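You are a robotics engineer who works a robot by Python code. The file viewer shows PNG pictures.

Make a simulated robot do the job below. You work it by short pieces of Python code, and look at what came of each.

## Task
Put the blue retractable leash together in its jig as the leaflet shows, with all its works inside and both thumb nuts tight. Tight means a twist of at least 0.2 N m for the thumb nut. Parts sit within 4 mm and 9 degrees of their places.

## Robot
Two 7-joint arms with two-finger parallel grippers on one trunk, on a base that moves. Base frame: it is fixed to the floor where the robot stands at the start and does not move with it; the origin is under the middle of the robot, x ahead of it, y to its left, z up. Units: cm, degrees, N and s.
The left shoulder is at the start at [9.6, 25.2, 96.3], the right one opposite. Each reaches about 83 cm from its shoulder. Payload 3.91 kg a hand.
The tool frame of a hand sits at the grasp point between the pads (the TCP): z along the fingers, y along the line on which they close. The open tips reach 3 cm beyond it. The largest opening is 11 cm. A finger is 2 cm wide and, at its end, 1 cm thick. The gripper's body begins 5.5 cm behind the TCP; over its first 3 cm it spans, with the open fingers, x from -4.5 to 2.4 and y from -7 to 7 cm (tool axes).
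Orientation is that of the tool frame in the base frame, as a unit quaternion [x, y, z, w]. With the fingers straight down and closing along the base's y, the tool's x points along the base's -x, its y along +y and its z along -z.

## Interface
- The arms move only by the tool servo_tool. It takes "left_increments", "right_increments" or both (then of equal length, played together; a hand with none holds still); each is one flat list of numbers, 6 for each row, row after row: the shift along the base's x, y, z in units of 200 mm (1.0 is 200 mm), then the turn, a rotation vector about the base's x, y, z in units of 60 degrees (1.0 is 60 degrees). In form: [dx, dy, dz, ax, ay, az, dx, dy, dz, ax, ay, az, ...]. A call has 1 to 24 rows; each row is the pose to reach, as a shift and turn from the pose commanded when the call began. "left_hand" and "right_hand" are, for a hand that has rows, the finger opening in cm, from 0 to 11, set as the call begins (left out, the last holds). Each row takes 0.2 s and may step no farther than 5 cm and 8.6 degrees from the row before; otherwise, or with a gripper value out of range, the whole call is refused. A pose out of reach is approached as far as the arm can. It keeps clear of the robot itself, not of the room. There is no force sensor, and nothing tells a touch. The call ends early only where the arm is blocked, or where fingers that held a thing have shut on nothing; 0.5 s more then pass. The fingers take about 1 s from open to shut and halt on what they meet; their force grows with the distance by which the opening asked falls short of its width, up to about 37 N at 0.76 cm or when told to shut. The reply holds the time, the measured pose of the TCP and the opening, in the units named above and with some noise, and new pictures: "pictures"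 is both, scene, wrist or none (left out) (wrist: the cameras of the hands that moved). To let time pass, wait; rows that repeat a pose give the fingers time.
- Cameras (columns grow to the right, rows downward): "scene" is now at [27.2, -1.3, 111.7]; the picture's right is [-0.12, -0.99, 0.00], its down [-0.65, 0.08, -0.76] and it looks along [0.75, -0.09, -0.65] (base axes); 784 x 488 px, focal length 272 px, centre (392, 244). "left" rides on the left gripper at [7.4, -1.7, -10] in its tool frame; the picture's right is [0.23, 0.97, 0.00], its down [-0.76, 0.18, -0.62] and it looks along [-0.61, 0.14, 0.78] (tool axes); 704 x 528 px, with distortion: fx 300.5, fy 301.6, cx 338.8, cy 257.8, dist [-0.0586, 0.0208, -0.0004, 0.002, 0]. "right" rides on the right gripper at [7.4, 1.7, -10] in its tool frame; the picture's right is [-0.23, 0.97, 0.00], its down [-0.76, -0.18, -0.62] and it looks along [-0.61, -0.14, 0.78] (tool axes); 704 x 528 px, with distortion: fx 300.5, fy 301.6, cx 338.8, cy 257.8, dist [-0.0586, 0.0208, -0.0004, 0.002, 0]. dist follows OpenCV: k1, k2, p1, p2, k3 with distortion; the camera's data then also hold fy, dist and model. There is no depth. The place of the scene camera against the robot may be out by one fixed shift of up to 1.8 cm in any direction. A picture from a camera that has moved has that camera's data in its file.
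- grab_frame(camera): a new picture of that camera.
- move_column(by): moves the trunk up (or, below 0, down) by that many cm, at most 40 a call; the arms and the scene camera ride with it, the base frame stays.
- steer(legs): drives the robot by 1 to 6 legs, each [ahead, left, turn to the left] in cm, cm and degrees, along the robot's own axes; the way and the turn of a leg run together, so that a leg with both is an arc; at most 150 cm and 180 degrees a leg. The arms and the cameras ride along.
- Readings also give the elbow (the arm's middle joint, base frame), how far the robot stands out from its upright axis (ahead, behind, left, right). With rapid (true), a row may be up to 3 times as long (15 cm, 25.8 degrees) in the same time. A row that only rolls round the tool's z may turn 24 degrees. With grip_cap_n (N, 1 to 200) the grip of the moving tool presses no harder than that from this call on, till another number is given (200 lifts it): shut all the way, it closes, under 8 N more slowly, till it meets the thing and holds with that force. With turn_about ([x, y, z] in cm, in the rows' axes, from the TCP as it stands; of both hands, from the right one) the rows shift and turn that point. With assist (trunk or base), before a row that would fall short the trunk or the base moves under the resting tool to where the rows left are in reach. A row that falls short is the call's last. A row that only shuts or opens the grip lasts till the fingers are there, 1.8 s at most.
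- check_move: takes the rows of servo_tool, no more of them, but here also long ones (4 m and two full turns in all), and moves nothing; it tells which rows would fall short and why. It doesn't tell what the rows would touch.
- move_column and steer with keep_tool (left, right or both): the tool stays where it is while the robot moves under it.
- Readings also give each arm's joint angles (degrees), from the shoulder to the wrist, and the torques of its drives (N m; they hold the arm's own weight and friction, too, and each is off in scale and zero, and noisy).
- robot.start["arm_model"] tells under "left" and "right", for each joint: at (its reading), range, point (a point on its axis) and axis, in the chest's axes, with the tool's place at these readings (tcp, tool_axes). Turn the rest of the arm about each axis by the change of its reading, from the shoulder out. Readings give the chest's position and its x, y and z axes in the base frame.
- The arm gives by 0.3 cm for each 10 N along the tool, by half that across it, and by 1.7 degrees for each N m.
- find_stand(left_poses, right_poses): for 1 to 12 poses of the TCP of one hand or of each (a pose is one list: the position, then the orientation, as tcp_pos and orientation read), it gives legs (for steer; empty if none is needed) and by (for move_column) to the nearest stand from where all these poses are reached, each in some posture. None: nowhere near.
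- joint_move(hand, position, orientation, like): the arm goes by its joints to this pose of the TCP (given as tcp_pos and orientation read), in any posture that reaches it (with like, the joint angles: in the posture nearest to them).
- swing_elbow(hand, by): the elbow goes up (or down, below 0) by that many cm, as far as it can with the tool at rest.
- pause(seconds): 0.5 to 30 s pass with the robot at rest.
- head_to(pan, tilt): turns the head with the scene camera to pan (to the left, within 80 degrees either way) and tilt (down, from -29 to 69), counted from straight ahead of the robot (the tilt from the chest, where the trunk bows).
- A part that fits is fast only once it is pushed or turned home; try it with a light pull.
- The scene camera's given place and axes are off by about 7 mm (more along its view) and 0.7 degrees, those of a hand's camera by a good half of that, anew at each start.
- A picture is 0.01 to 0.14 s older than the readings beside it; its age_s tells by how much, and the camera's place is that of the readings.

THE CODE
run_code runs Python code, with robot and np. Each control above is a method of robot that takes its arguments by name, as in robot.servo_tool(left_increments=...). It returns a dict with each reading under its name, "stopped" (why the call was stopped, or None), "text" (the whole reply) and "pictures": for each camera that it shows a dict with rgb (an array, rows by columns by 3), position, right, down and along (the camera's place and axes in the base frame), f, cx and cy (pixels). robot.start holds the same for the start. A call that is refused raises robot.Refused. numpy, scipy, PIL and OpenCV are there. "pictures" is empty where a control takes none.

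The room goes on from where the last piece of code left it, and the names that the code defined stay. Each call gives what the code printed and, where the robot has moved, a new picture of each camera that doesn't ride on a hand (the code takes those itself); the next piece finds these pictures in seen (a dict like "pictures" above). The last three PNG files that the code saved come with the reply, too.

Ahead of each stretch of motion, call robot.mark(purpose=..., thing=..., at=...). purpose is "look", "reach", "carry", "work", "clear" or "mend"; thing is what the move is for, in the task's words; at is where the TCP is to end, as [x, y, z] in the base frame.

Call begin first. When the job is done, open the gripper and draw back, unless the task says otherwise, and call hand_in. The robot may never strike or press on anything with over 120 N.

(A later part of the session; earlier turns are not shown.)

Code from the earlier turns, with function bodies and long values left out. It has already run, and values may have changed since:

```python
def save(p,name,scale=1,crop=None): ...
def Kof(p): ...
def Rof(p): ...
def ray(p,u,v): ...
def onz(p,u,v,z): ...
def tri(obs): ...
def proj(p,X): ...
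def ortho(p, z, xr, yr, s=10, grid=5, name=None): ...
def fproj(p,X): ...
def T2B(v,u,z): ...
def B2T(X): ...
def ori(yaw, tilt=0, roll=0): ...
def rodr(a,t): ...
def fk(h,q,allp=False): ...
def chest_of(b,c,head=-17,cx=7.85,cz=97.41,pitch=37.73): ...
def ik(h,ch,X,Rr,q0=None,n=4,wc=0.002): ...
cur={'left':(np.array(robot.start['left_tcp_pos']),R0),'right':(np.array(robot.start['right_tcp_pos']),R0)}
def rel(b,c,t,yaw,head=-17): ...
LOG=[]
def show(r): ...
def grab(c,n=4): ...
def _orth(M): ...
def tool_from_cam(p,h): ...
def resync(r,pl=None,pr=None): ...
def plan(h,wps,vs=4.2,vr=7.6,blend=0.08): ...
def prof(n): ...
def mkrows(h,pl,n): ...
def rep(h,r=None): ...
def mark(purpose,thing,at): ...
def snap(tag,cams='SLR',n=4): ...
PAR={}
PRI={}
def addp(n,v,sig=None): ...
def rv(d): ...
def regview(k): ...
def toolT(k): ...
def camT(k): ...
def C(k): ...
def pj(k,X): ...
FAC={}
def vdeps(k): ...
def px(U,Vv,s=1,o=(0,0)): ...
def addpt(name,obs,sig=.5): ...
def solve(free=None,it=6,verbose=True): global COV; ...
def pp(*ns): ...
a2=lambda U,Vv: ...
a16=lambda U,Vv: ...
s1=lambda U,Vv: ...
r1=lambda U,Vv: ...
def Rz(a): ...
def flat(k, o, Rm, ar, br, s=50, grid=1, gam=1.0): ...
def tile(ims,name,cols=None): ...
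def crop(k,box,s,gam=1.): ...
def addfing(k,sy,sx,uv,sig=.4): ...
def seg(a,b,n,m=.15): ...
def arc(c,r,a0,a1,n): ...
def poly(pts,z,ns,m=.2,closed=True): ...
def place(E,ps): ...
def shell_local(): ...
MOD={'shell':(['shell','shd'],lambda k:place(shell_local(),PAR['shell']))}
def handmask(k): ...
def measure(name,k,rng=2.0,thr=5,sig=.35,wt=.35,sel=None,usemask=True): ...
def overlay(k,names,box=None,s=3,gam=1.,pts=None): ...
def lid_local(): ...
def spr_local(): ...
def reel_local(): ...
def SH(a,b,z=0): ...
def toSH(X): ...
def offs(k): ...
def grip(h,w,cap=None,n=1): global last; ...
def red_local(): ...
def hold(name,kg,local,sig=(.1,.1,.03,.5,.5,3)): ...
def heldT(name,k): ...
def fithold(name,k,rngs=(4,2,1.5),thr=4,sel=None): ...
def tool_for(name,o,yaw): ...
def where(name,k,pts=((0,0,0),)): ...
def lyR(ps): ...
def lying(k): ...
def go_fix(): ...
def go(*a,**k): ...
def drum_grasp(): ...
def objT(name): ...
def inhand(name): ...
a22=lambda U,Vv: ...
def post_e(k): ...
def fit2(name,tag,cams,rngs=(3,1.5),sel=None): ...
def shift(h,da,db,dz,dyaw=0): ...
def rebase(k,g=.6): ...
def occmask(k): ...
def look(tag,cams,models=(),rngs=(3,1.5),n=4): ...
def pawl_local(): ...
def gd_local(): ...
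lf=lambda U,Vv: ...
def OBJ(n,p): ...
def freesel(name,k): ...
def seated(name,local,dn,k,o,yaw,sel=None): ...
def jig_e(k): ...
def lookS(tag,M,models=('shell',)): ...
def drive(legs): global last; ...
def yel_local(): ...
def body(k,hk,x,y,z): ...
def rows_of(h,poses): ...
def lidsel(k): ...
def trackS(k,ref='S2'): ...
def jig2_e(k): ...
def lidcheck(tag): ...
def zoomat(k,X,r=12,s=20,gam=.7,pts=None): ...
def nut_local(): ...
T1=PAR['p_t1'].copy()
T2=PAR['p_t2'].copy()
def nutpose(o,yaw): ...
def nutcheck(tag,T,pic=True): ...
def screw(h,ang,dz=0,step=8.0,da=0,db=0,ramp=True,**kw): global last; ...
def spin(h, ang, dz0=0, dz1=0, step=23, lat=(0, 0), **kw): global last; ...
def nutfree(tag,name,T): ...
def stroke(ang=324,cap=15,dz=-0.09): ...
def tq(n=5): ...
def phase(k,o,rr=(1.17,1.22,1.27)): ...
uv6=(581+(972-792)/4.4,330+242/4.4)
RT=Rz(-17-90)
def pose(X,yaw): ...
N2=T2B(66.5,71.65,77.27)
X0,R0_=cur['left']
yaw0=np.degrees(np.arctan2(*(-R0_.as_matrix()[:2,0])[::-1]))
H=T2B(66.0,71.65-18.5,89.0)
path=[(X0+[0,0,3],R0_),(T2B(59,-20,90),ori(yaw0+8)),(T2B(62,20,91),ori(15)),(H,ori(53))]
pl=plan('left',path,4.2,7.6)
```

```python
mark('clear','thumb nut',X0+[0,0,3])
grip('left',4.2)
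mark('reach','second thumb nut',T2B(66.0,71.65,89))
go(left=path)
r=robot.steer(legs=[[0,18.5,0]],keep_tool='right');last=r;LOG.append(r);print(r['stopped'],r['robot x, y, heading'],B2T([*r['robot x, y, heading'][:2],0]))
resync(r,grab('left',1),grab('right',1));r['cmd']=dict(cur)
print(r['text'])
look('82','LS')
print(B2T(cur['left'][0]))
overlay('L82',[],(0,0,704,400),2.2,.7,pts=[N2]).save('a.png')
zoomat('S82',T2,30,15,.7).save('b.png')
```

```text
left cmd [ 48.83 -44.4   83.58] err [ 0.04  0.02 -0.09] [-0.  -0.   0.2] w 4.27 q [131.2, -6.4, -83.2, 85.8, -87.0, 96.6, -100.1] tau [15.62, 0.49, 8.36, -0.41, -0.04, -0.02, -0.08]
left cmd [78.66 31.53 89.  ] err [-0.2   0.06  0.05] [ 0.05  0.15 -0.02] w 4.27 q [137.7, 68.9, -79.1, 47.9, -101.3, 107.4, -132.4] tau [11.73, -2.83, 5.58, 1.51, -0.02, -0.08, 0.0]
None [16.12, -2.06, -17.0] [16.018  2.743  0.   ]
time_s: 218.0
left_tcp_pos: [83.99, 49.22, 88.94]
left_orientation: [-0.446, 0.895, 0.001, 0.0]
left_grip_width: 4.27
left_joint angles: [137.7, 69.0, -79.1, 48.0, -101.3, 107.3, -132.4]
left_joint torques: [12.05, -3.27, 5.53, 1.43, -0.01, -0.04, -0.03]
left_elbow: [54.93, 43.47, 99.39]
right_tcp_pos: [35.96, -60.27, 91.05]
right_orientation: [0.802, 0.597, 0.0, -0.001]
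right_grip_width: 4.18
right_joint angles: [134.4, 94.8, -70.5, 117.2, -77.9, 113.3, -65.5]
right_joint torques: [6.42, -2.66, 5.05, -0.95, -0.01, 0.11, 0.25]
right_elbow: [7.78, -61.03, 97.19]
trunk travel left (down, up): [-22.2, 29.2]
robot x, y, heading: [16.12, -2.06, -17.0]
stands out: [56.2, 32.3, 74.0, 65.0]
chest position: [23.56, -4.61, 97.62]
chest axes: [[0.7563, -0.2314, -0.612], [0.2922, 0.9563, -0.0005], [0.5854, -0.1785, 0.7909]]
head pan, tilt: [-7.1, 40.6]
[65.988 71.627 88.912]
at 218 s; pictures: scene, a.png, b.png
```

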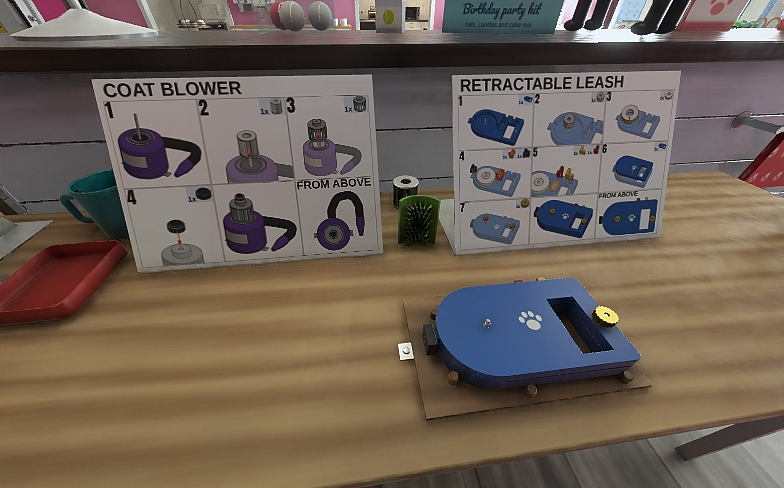

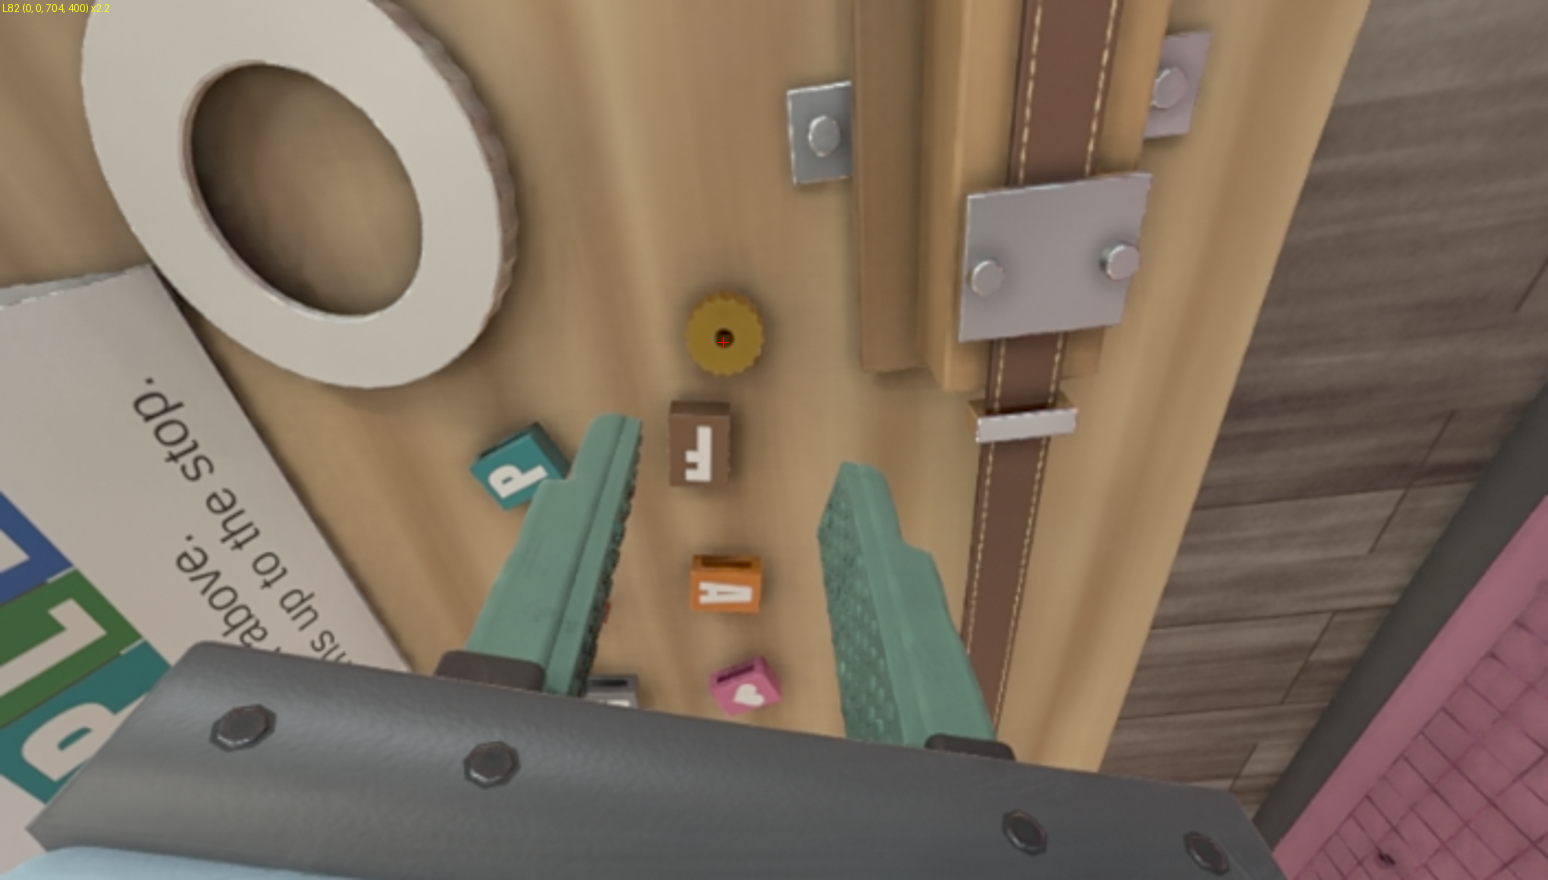

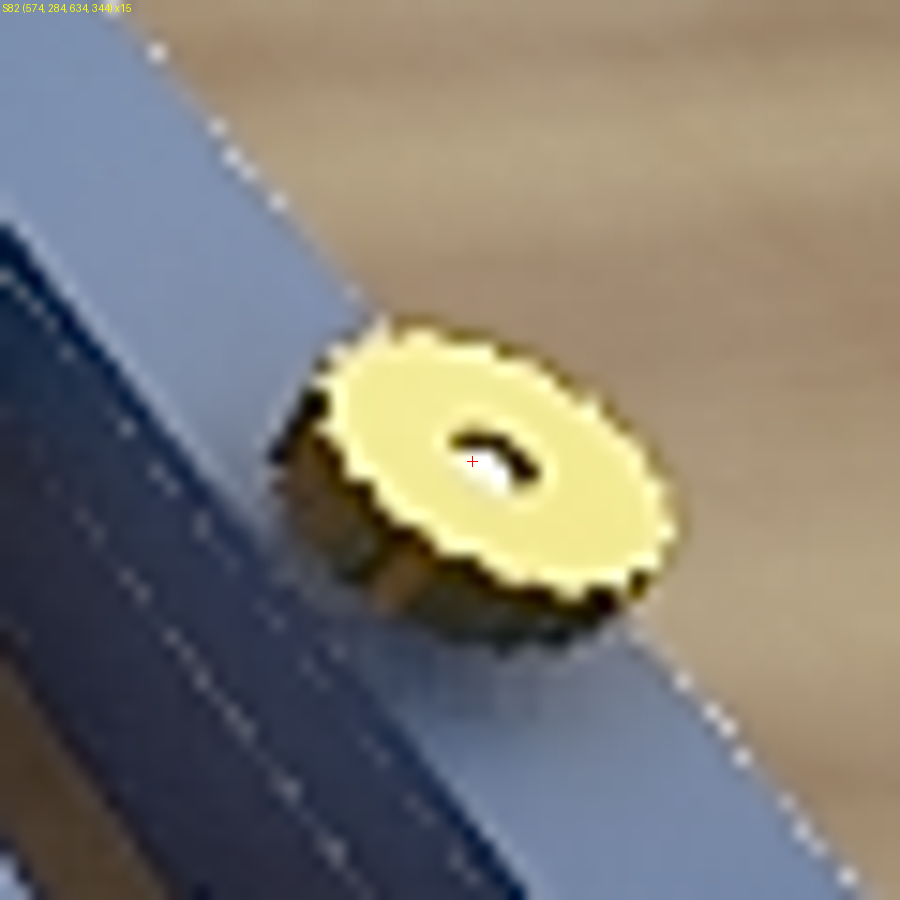

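```python
n0=onz(C('L82'),724.5/2.2-.5,338/2.2-.5,77.27);print(n0,PAR['nut'],PAR['nutd'])
addp('nut2',[*n0[:2],PAR['nut'][2],0],[1,1,.03,.01])
MOD['nut2']=(['nut2','nutd'],lambda k:place(nut_local(),PAR['nut2']))
for rng in (2,1.5): print(measure('nut2','L82',rng,usemask=False));solve(free=['nut2'],verbose=False)
print(PAR['nut2'])
G=PAR['nut2'][:3]+[0,0,2.05]
path=[(G+[0,0,5],ori(53)),(G,ori(53))]
go(left=path,check=True)
mark('reach','second thumb nut',G)
go(left=path,vs=2.5)
look('83','L')
for rng in (5,3,1.5): print(measure('nut2','L83',rng,usemask=False));solve(free=['nut2'],verbose=False)
X,Rm=toolT('L83');print(PAR['nut2'],'in tool',Rm.T@(PAR['nut2'][:3]-X))
overlay('L83',['nut2'],(130,60,560,330),3.5,.7).save('a.png')
```

```text
[84.453 48.97  77.27 ] [80.463 15.074 77.316  0.   ] [0.325]
16
16
[84.444 48.976 77.314  0.   ]
4 rows: every row is in reach
left cmd [84.44 48.98 79.36] err [-0.07  0.06 -0.03] [0.1  0.05 0.13] w 4.27 q [124.1, 72.0, -79.5, 52.6, -95.4, 94.9, -129.7] tau [11.84, 1.44, 6.45, 0.74, 0.05, -0.07, -0.01]
16
16
16
[84.391 49.085 77.328  0.   ] in tool [-0.031 -0.044  2.093]
at 220 s; pictures: scene, a.png
```

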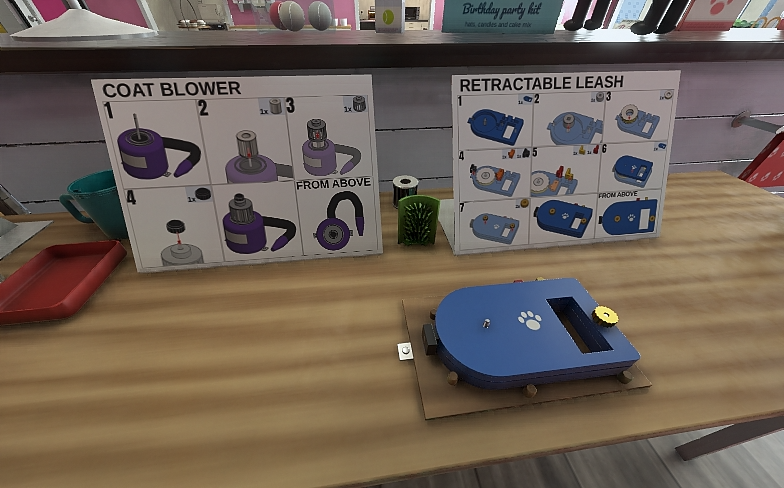

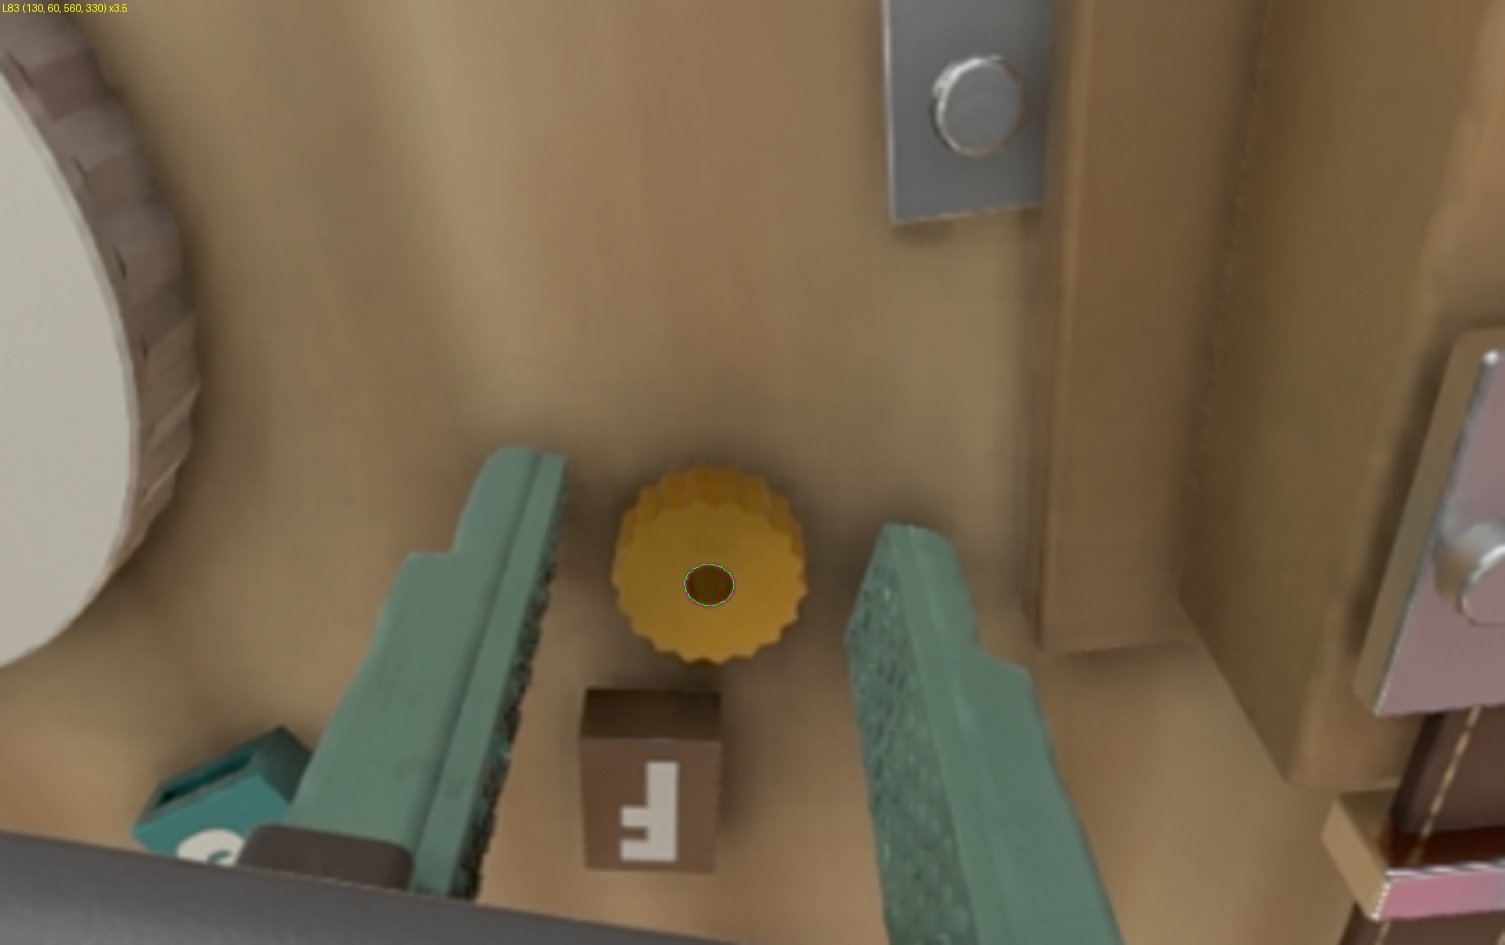

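```python
grip('left',0,cap=200)
look('84','L')
for rng in (3,1.5): print(measure('nut2','L84',rng,usemask=False))
del FAC[('nut2','L84')]
hold('nut2','L83',nut_local,(.15,.15,.02,.05,.05,.01));NUT='nut2'
fithold('nut2','L84');print(inhand('nut2')[0])
def nutpose(o,yaw):
    Rr=ori(yaw);return np.array(o)-Rr.apply(inhand(NUT)[0]),Rr
X0=cur['left'][0]
Hn=nutpose(T1+[0,0,1.85],233)
path=[(X0+[0,0,6],ori(56)),(T2B(66.5,62,88),ori(76)),(T2B(64,28,89),ori(150)),(T2B(61,-8,88.5),ori(226)),(Hn[0]+[0,0,1.5],ori(233)),Hn]
go(left=path,check=True)
pl=plan('left',path,4.2,7.6)
for X,Rr in mkrows('left',pl,28): print(B2T(X).round(1),end=' ')
overlay('L84',['h_nut2'],(130,60,560,330),3.5,.7).save('a.png')
```

```text
left cmd [84.44 48.98 79.36] err [-0.03  0.04 -0.03] [0.1  0.05 0.13] w 2.44 q [124.1, 71.9, -79.5, 52.4, -95.4, 94.9, -129.7] tau [11.76, 1.29, 6.46, 0.64, -0.02, 0.0, -0.05]
16
16
held nut2 16 rms 0.21 [-0.006  0.066 -0.     0.    -0.    -0.   ] +- [0.015 0.008 0.02  0.05  0.05  0.01 ]
[-0.037  0.022  2.092]
28 rows: left hand would fall short: row 23, 24 (row 23: the arm would meet the robot's body; short by 1.8 cm and 2.0 degrees; the last pose is in reach with the trunk moved by 5.0 cm; with assist the robot looks for a place from which the rows are in reach)
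[66.4 71.5 80.5] [66.4 71.4 83.2] [66.4 69.6 85.8] [66.5 66.1 86.9] [66.5 62.6 87.7] [66.3 59.1 88.1] [66.  55.6 88.2] [65.8 52.2 88.3] [65.5 48.7 88.4] [65.3 45.3 88.5] [65.  41.9 88.6] [64.8 38.4 88.7] [64.5 35.  88.8] [64.3 31.5 88.9] [64.  28.1 89. ] [63.7 24.5 89. ] [63.4 21.  88.9] [63.1 17.4 88.9] [62.8 13.9 88.8] [62.5 10.3 88.8] [62.2  6.8 88.7] [61.9  3.2 88.7] [61.6 -0.3 88.6] [61.3 -3.9 88.6] [61.  -7.5 88.3] [ 60.8 -11.1  87.2] [ 60.6 -12.6  85.8] [ 60.6 -13.   85.2]
at 220 s; pictures: scene, a.png
```

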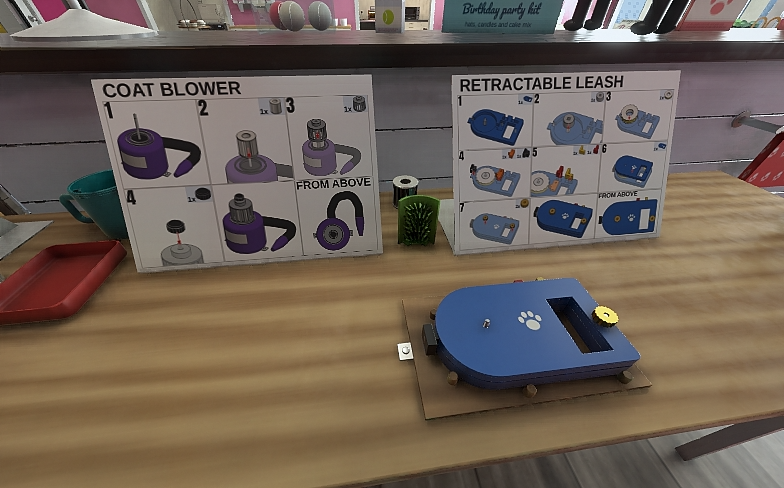

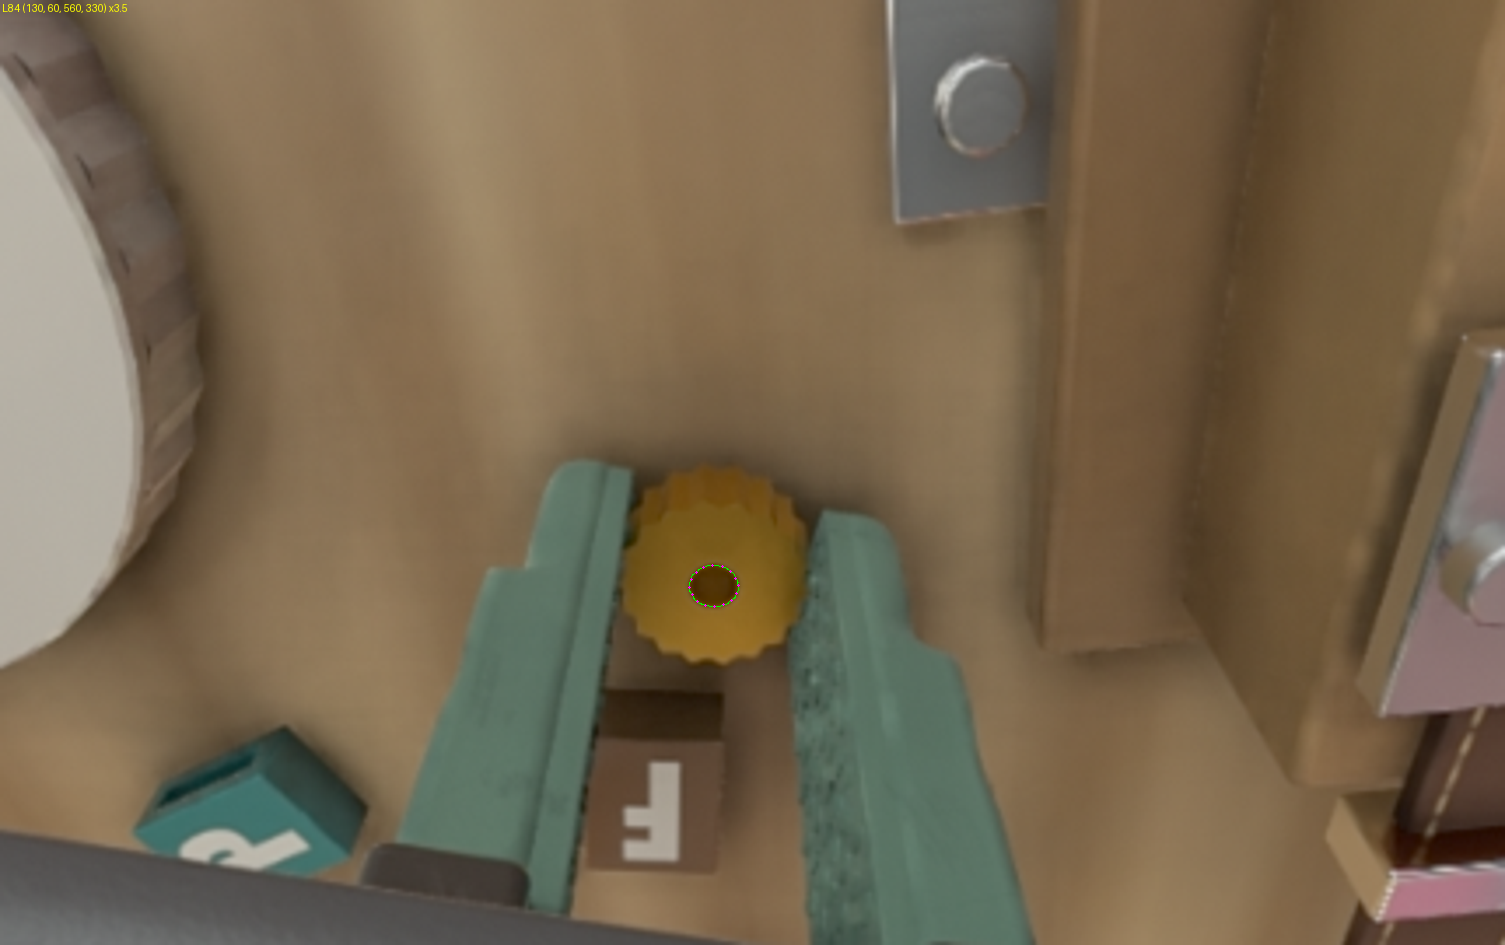

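```python
hv=B2T(Hn[0])
E=T2B(hv[0],hv[1]+8,hv[2]+1.2)
path=[(X0+[0,0,6],ori(56)),(T2B(66.5,62,88),ori(78)),(T2B(64,28,88.5),ori(158)),(E,ori(233))]
go(left=path,check=True,vr=8.3)
mark('carry','second thumb nut',Hn[0])
go(left=path,vr=8.3)
r=robot.steer(legs=[[0,-8,0]],keep_tool='right');last=r;LOG.append(r);print(r['stopped'],r['robot x, y, heading'],B2T([*r['robot x, y, heading'][:2],0]))
resync(r,grab('left',1),grab('right',1));r['cmd']=dict(cur)
print(r['text'])
d=nutcheck('85',T1)
```

```text
25 rows: every row is in reach
left cmd [ 56.51 -22.48  86.36] err [ 0.06 -0.01  0.04] [-0.   -0.    0.08] w 2.44 q [138.3, 1.8, -85.7, 91.9, -79.2, 94.1, 160.9] tau [16.51, 1.87, 8.45, -1.27, -0.11, -0.1, -0.04]
None [13.23, -10.26, -17.1] [15.652 -5.944  0.   ]
time_s: 228.5
left_tcp_pos: [54.25, -30.24, 86.43]
left_orientation: [0.895, 0.447, -0.001, 0.0]
left_grip_width: 2.44
left_joint angles: [138.3, 1.9, -85.7, 92.0, -79.2, 94.1, 160.8]
left_joint torques: [15.76, 1.7, 8.61, -1.46, -0.04, -0.06, -0.01]
left_elbow: [60.95, -0.07, 102.72]
right_tcp_pos: [35.99, -60.27, 91.06]
right_orientation: [0.802, 0.597, -0.001, -0.001]
right_grip_width: 4.18
right_joint angles: [133.2, 88.1, -67.7, 127.0, -72.4, 111.7, -48.0]
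right_joint torques: [7.97, -2.04, 4.73, -1.45, 0.05, 0.17, 0.16]
right_elbow: [9.32, -69.76, 97.83]
trunk travel left (down, up): [-22.2, 29.3]
robot x, y, heading: [13.23, -10.26, -17.1]
stands out: [50.9, 32.3, 31.2, 65.1]
chest position: [21.17, -12.28, 97.49]
chest axes: [[0.7563, -0.2312, -0.6121], [0.2922, 0.9564, -0.0003], [0.5854, -0.1786, 0.7908]]
head pan, tilt: [-7.1, 40.6]
held nut2 16 rms 0.48 [0.006 0.065 0.002 0.    0.001 0.   ] +- [0.015 0.009 0.02  0.05  0.05  0.01 ]
nut top - stud tip (a,b,z) [-0.042 -0.1    3.128] edges 36 [0.015 0.009 0.02 ] offs (array([-0.113,  0.117,  0.023]), array([0.026, 0.036, 0.043]))
at 229 s; pictures: scene, a.png, b.png
```

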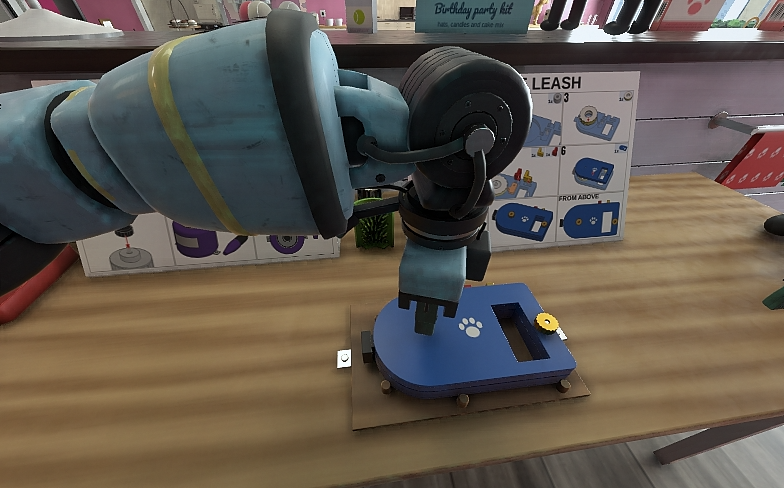

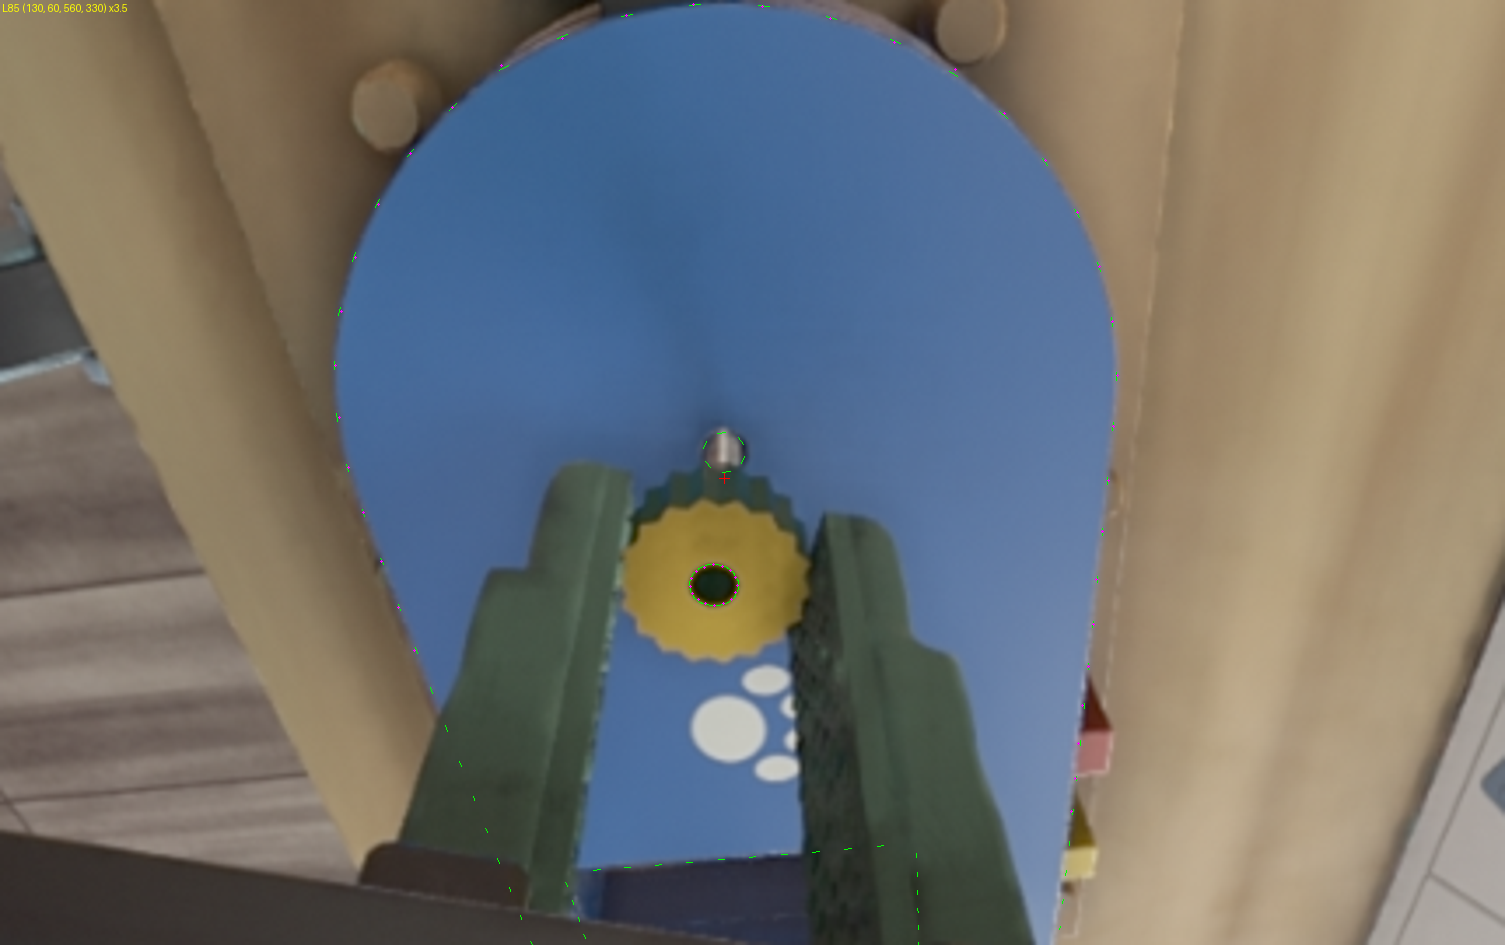

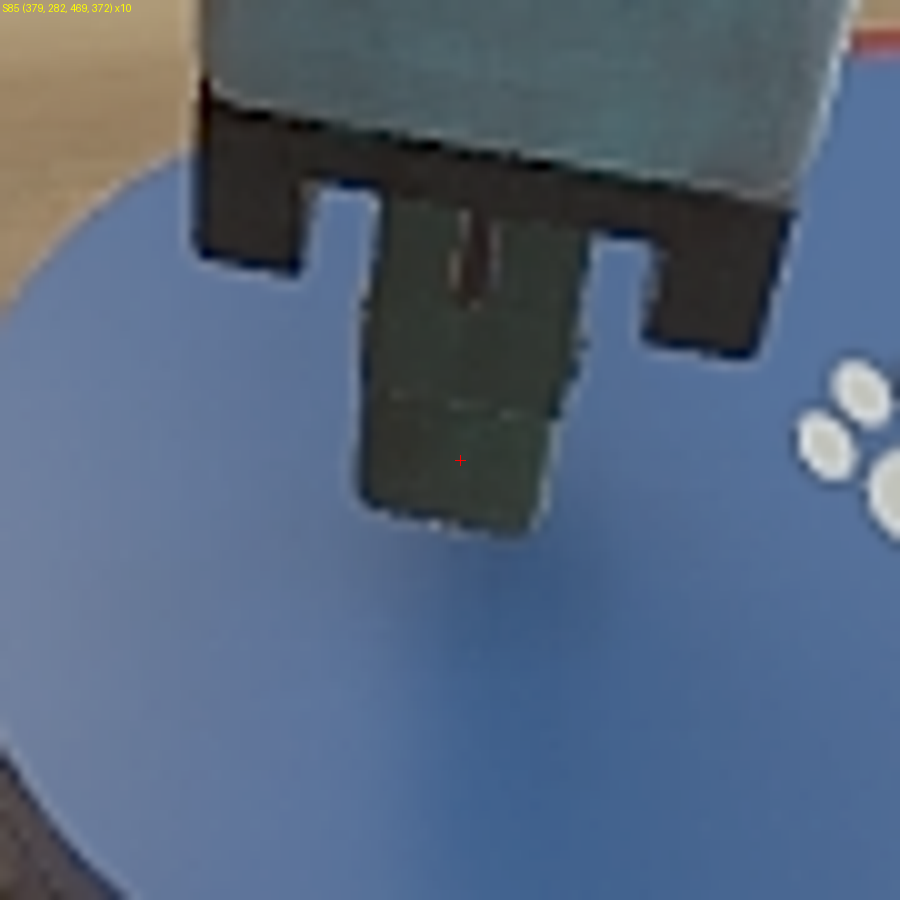

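```python
Xn,_=shift('left',0.035,0.085,-(d[2]-1.5))
mark('carry','second thumb nut',Xn-[0,0,.85])
go(left=[(Xn,ori(233))],n=3)
d=nutcheck('86',T1)
```

```text
left cmd [ 54.27 -30.25  84.79] err [-0.02 -0.03 -0.07] [-0.05  0.1   0.08] w 2.44 q [136.9, 1.9, -87.0, 92.5, -80.7, 92.9, 161.0] tau [15.96, 1.28, 8.44, -1.59, -0.04, -0.05, -0.06]
held nut2 16 rms 0.52 [0.005 0.065 0.002 0.    0.001 0.   ] +- [0.015 0.009 0.02  0.05  0.05  0.01 ]
nut top - stud tip (a,b,z) [ 0.024 -0.011  1.506] edges 35 [0.015 0.009 0.02 ] offs (array([-0.12 ,  0.085,  0.029]), array([0.016, 0.086, 0.054]))
at 229 s; pictures: scene, a.png, b.png
```

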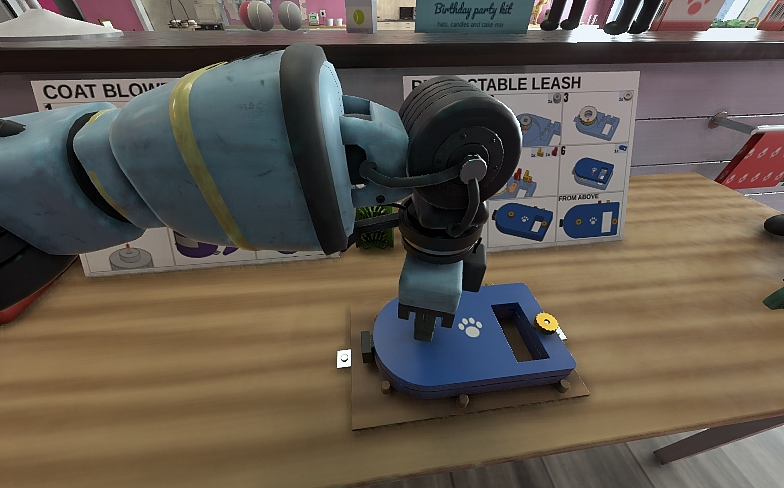

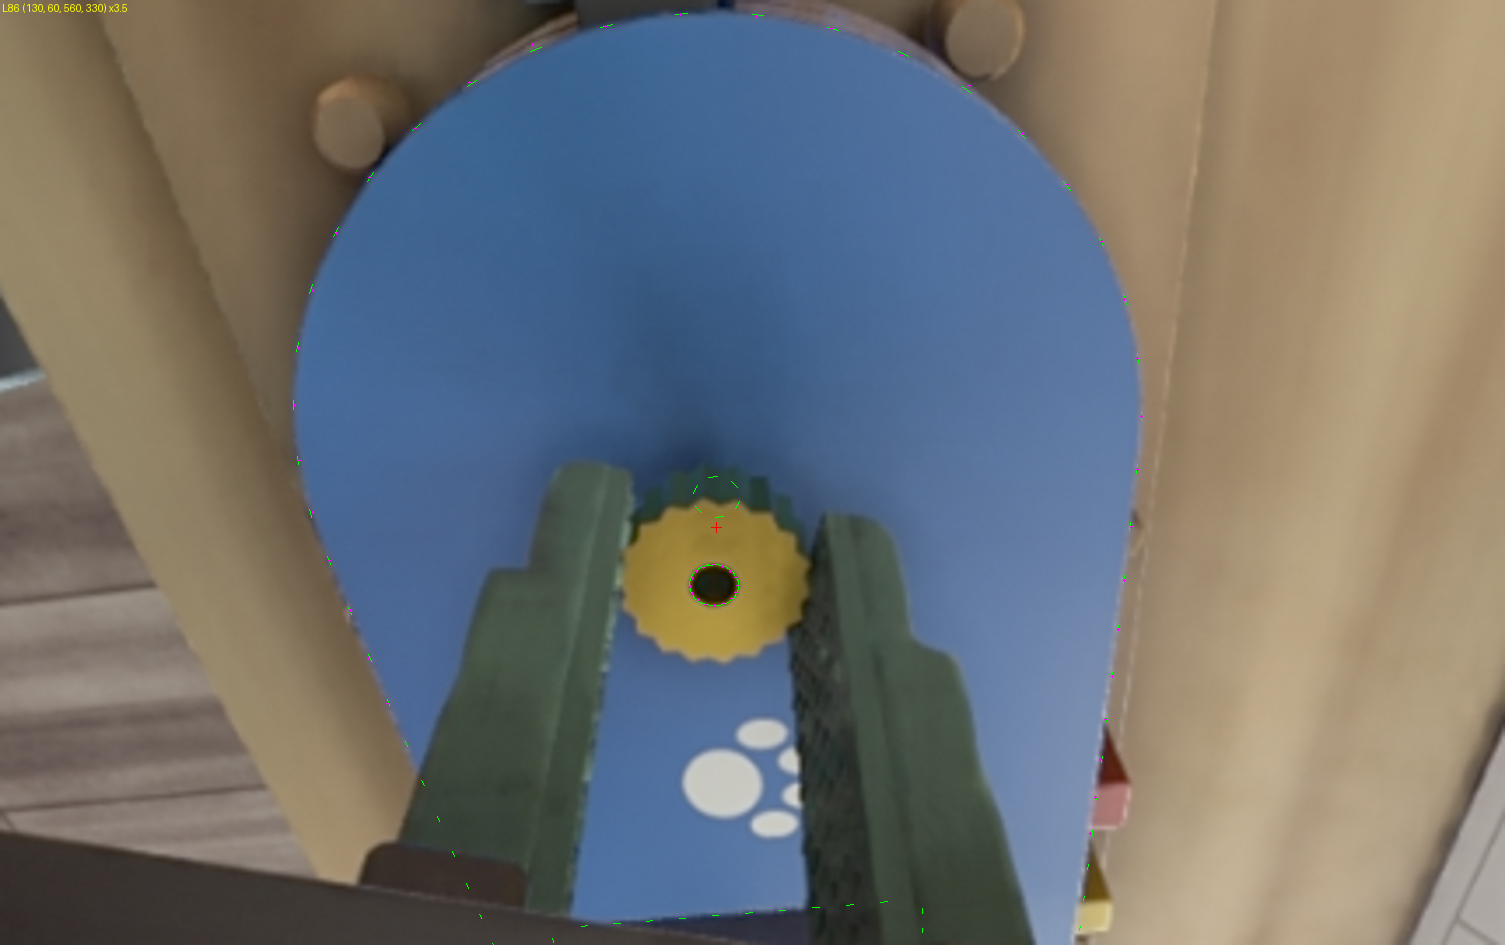

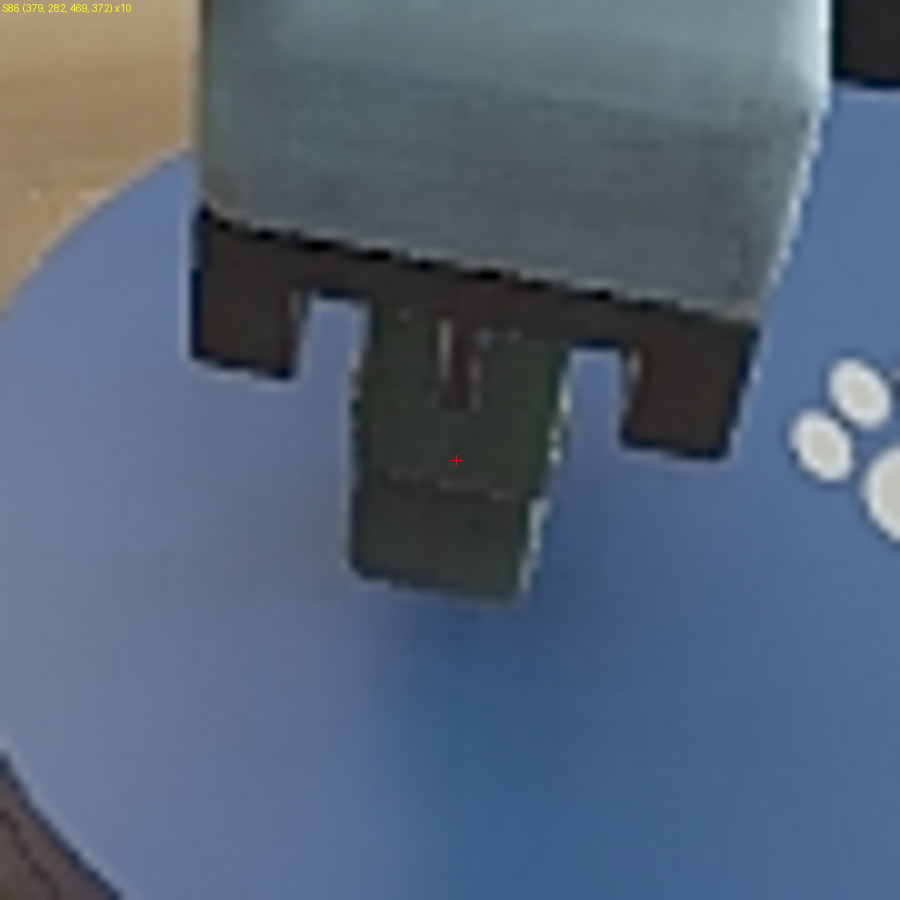

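```python
go(left=[shift('left',0,0,-0.95)],n=4)
d=nutcheck('87',T1)
```

```text
left cmd [ 54.27 -30.25  83.84] err [-0.02  0.07 -0.09] [-0.15  0.05 -0.18] w 2.44 q [136.1, 2.0, -87.7, 93.0, -81.6, 92.0, 161.3] tau [15.44, 0.91, 7.88, -1.64, 0.0, 0.32, -0.09]
held nut2 16 rms 0.26 [ 0.002  0.064  0.001  0.     0.    -0.   ] +- [0.015 0.008 0.02  0.05  0.05  0.01 ]
nut top - stud tip (a,b,z) [ 0.08  -0.066  0.578] edges 32 [0.015 0.008 0.02 ] offs (array([-0.187,  0.056,  0.049]), array([-0.154,  0.046, -0.104]))
at 230 s; pictures: scene, a.png, b.png
```

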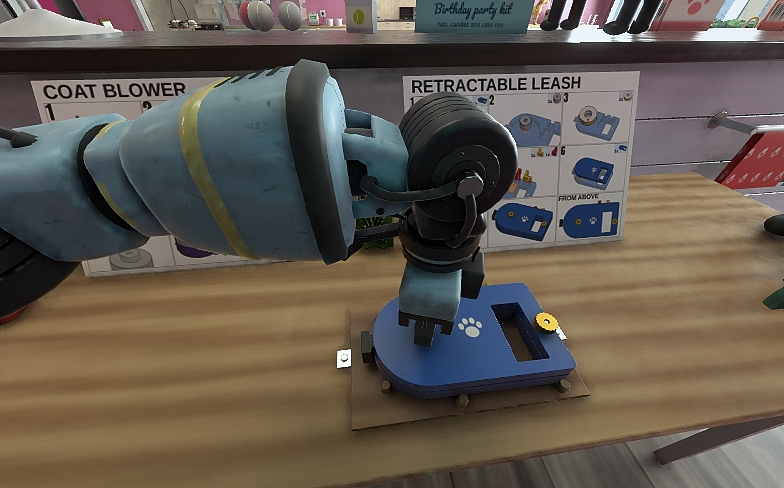

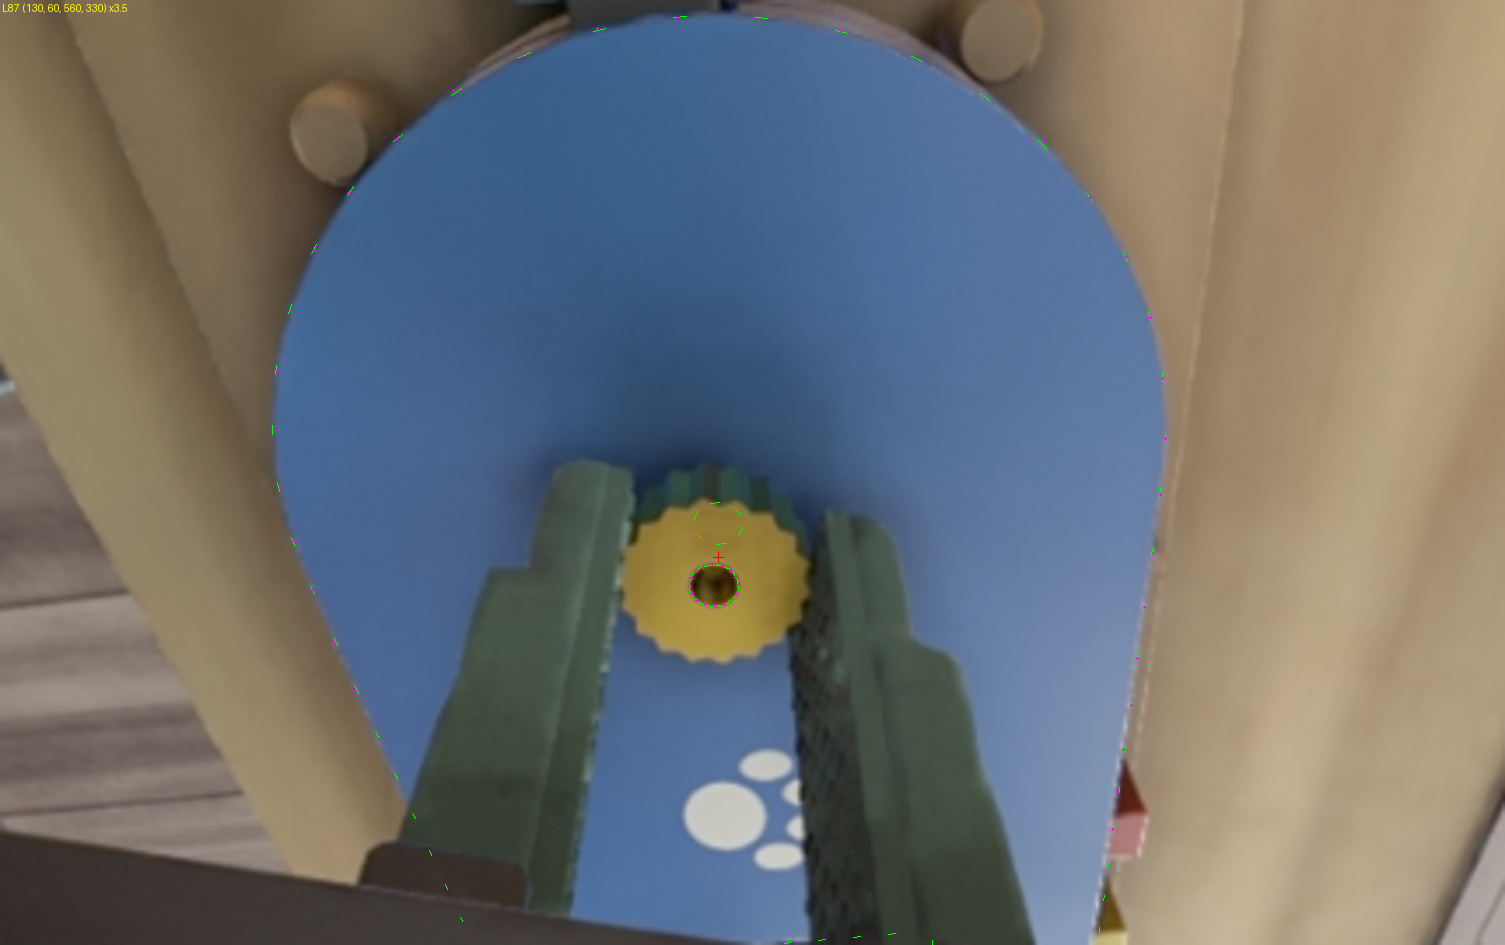

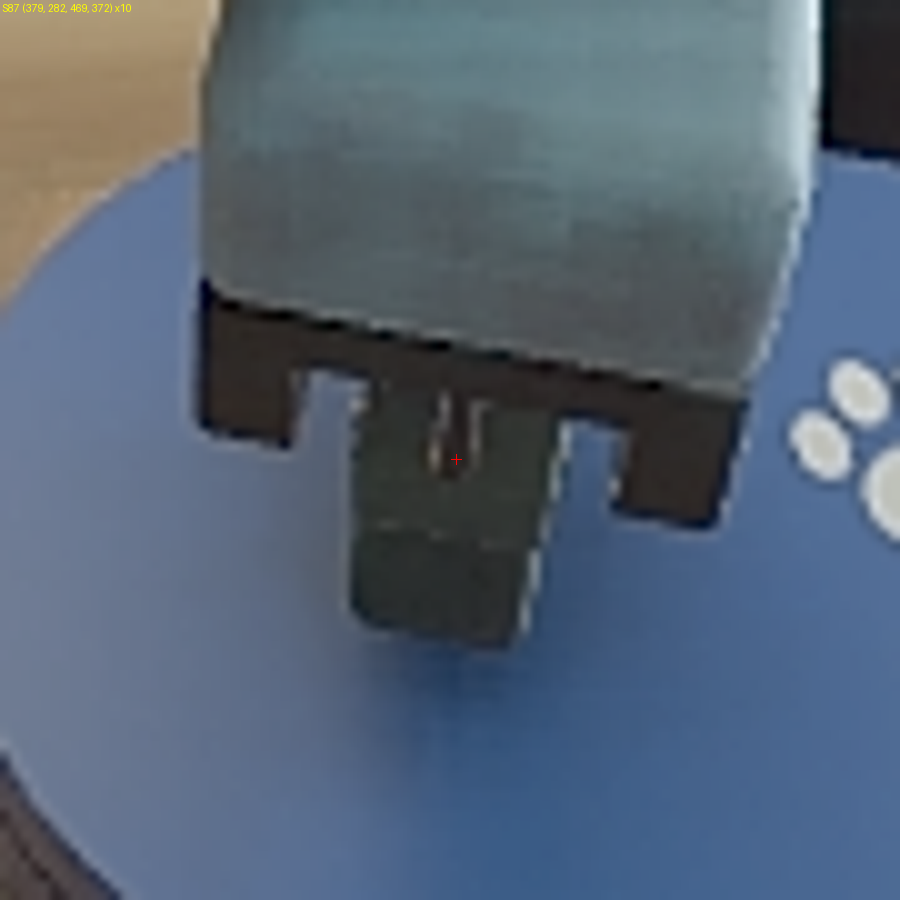

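```python
print(PRI['nutA'],MOD['nutA'][0])
addp('nutB',[*(T1+[0,0,.55]),0],PRI['nutA'][1])
MOD['nutB']=(['nutB','nutd'],lambda k:place(nut_local(),PAR['nutB']))
rows=[]
for a in np.linspace(20,326,16): rows+=[0,0,-.005,0,0,-a/60]
t=robot.check_move(left_increments=[float(x) for x in rows])['text'];print(t)
assert 'every row' in t
mark('work','second thumb nut',cur['left'][0]+[0,0,-.12])
r=spin('left',326,dz0=-0.12,dz1=0)
nutfree('88','nutB',T1);print(phase('L87',T1+[0,0,.6]),phase('L88',PAR['nutB'][:3]))
```

```text
(array([ 48.744, -44.393,  81.806,   0.   ]), array([0.03, 0.03, 0.3 , 0.01])) ['nutA']
every row is in reach
left cmd [ 54.27 -30.25  83.72] err [-0.06 -0.14  0.01] [ 0.08 -0.08 -0.08] w 2.44 q [128.8, 1.1, -80.1, 92.9, -88.5, 99.8, -163.9] tau [15.89, -0.3, 8.39, -0.18, -0.1, 0.09, -0.09]
nut - tip [ 0.028 -0.021  0.665] in tool [ 0.119 -0.002  1.867] tcp-tip [0.144 0.008 2.532] (array([-0.139, -0.068,  0.03 ]), array([ 0.033, -0.065, -0.045]))
(np.int64(18), 3364, 11.1) (np.int64(18), 8827, 5.3)
at 234 s; pictures: scene, a.png
```

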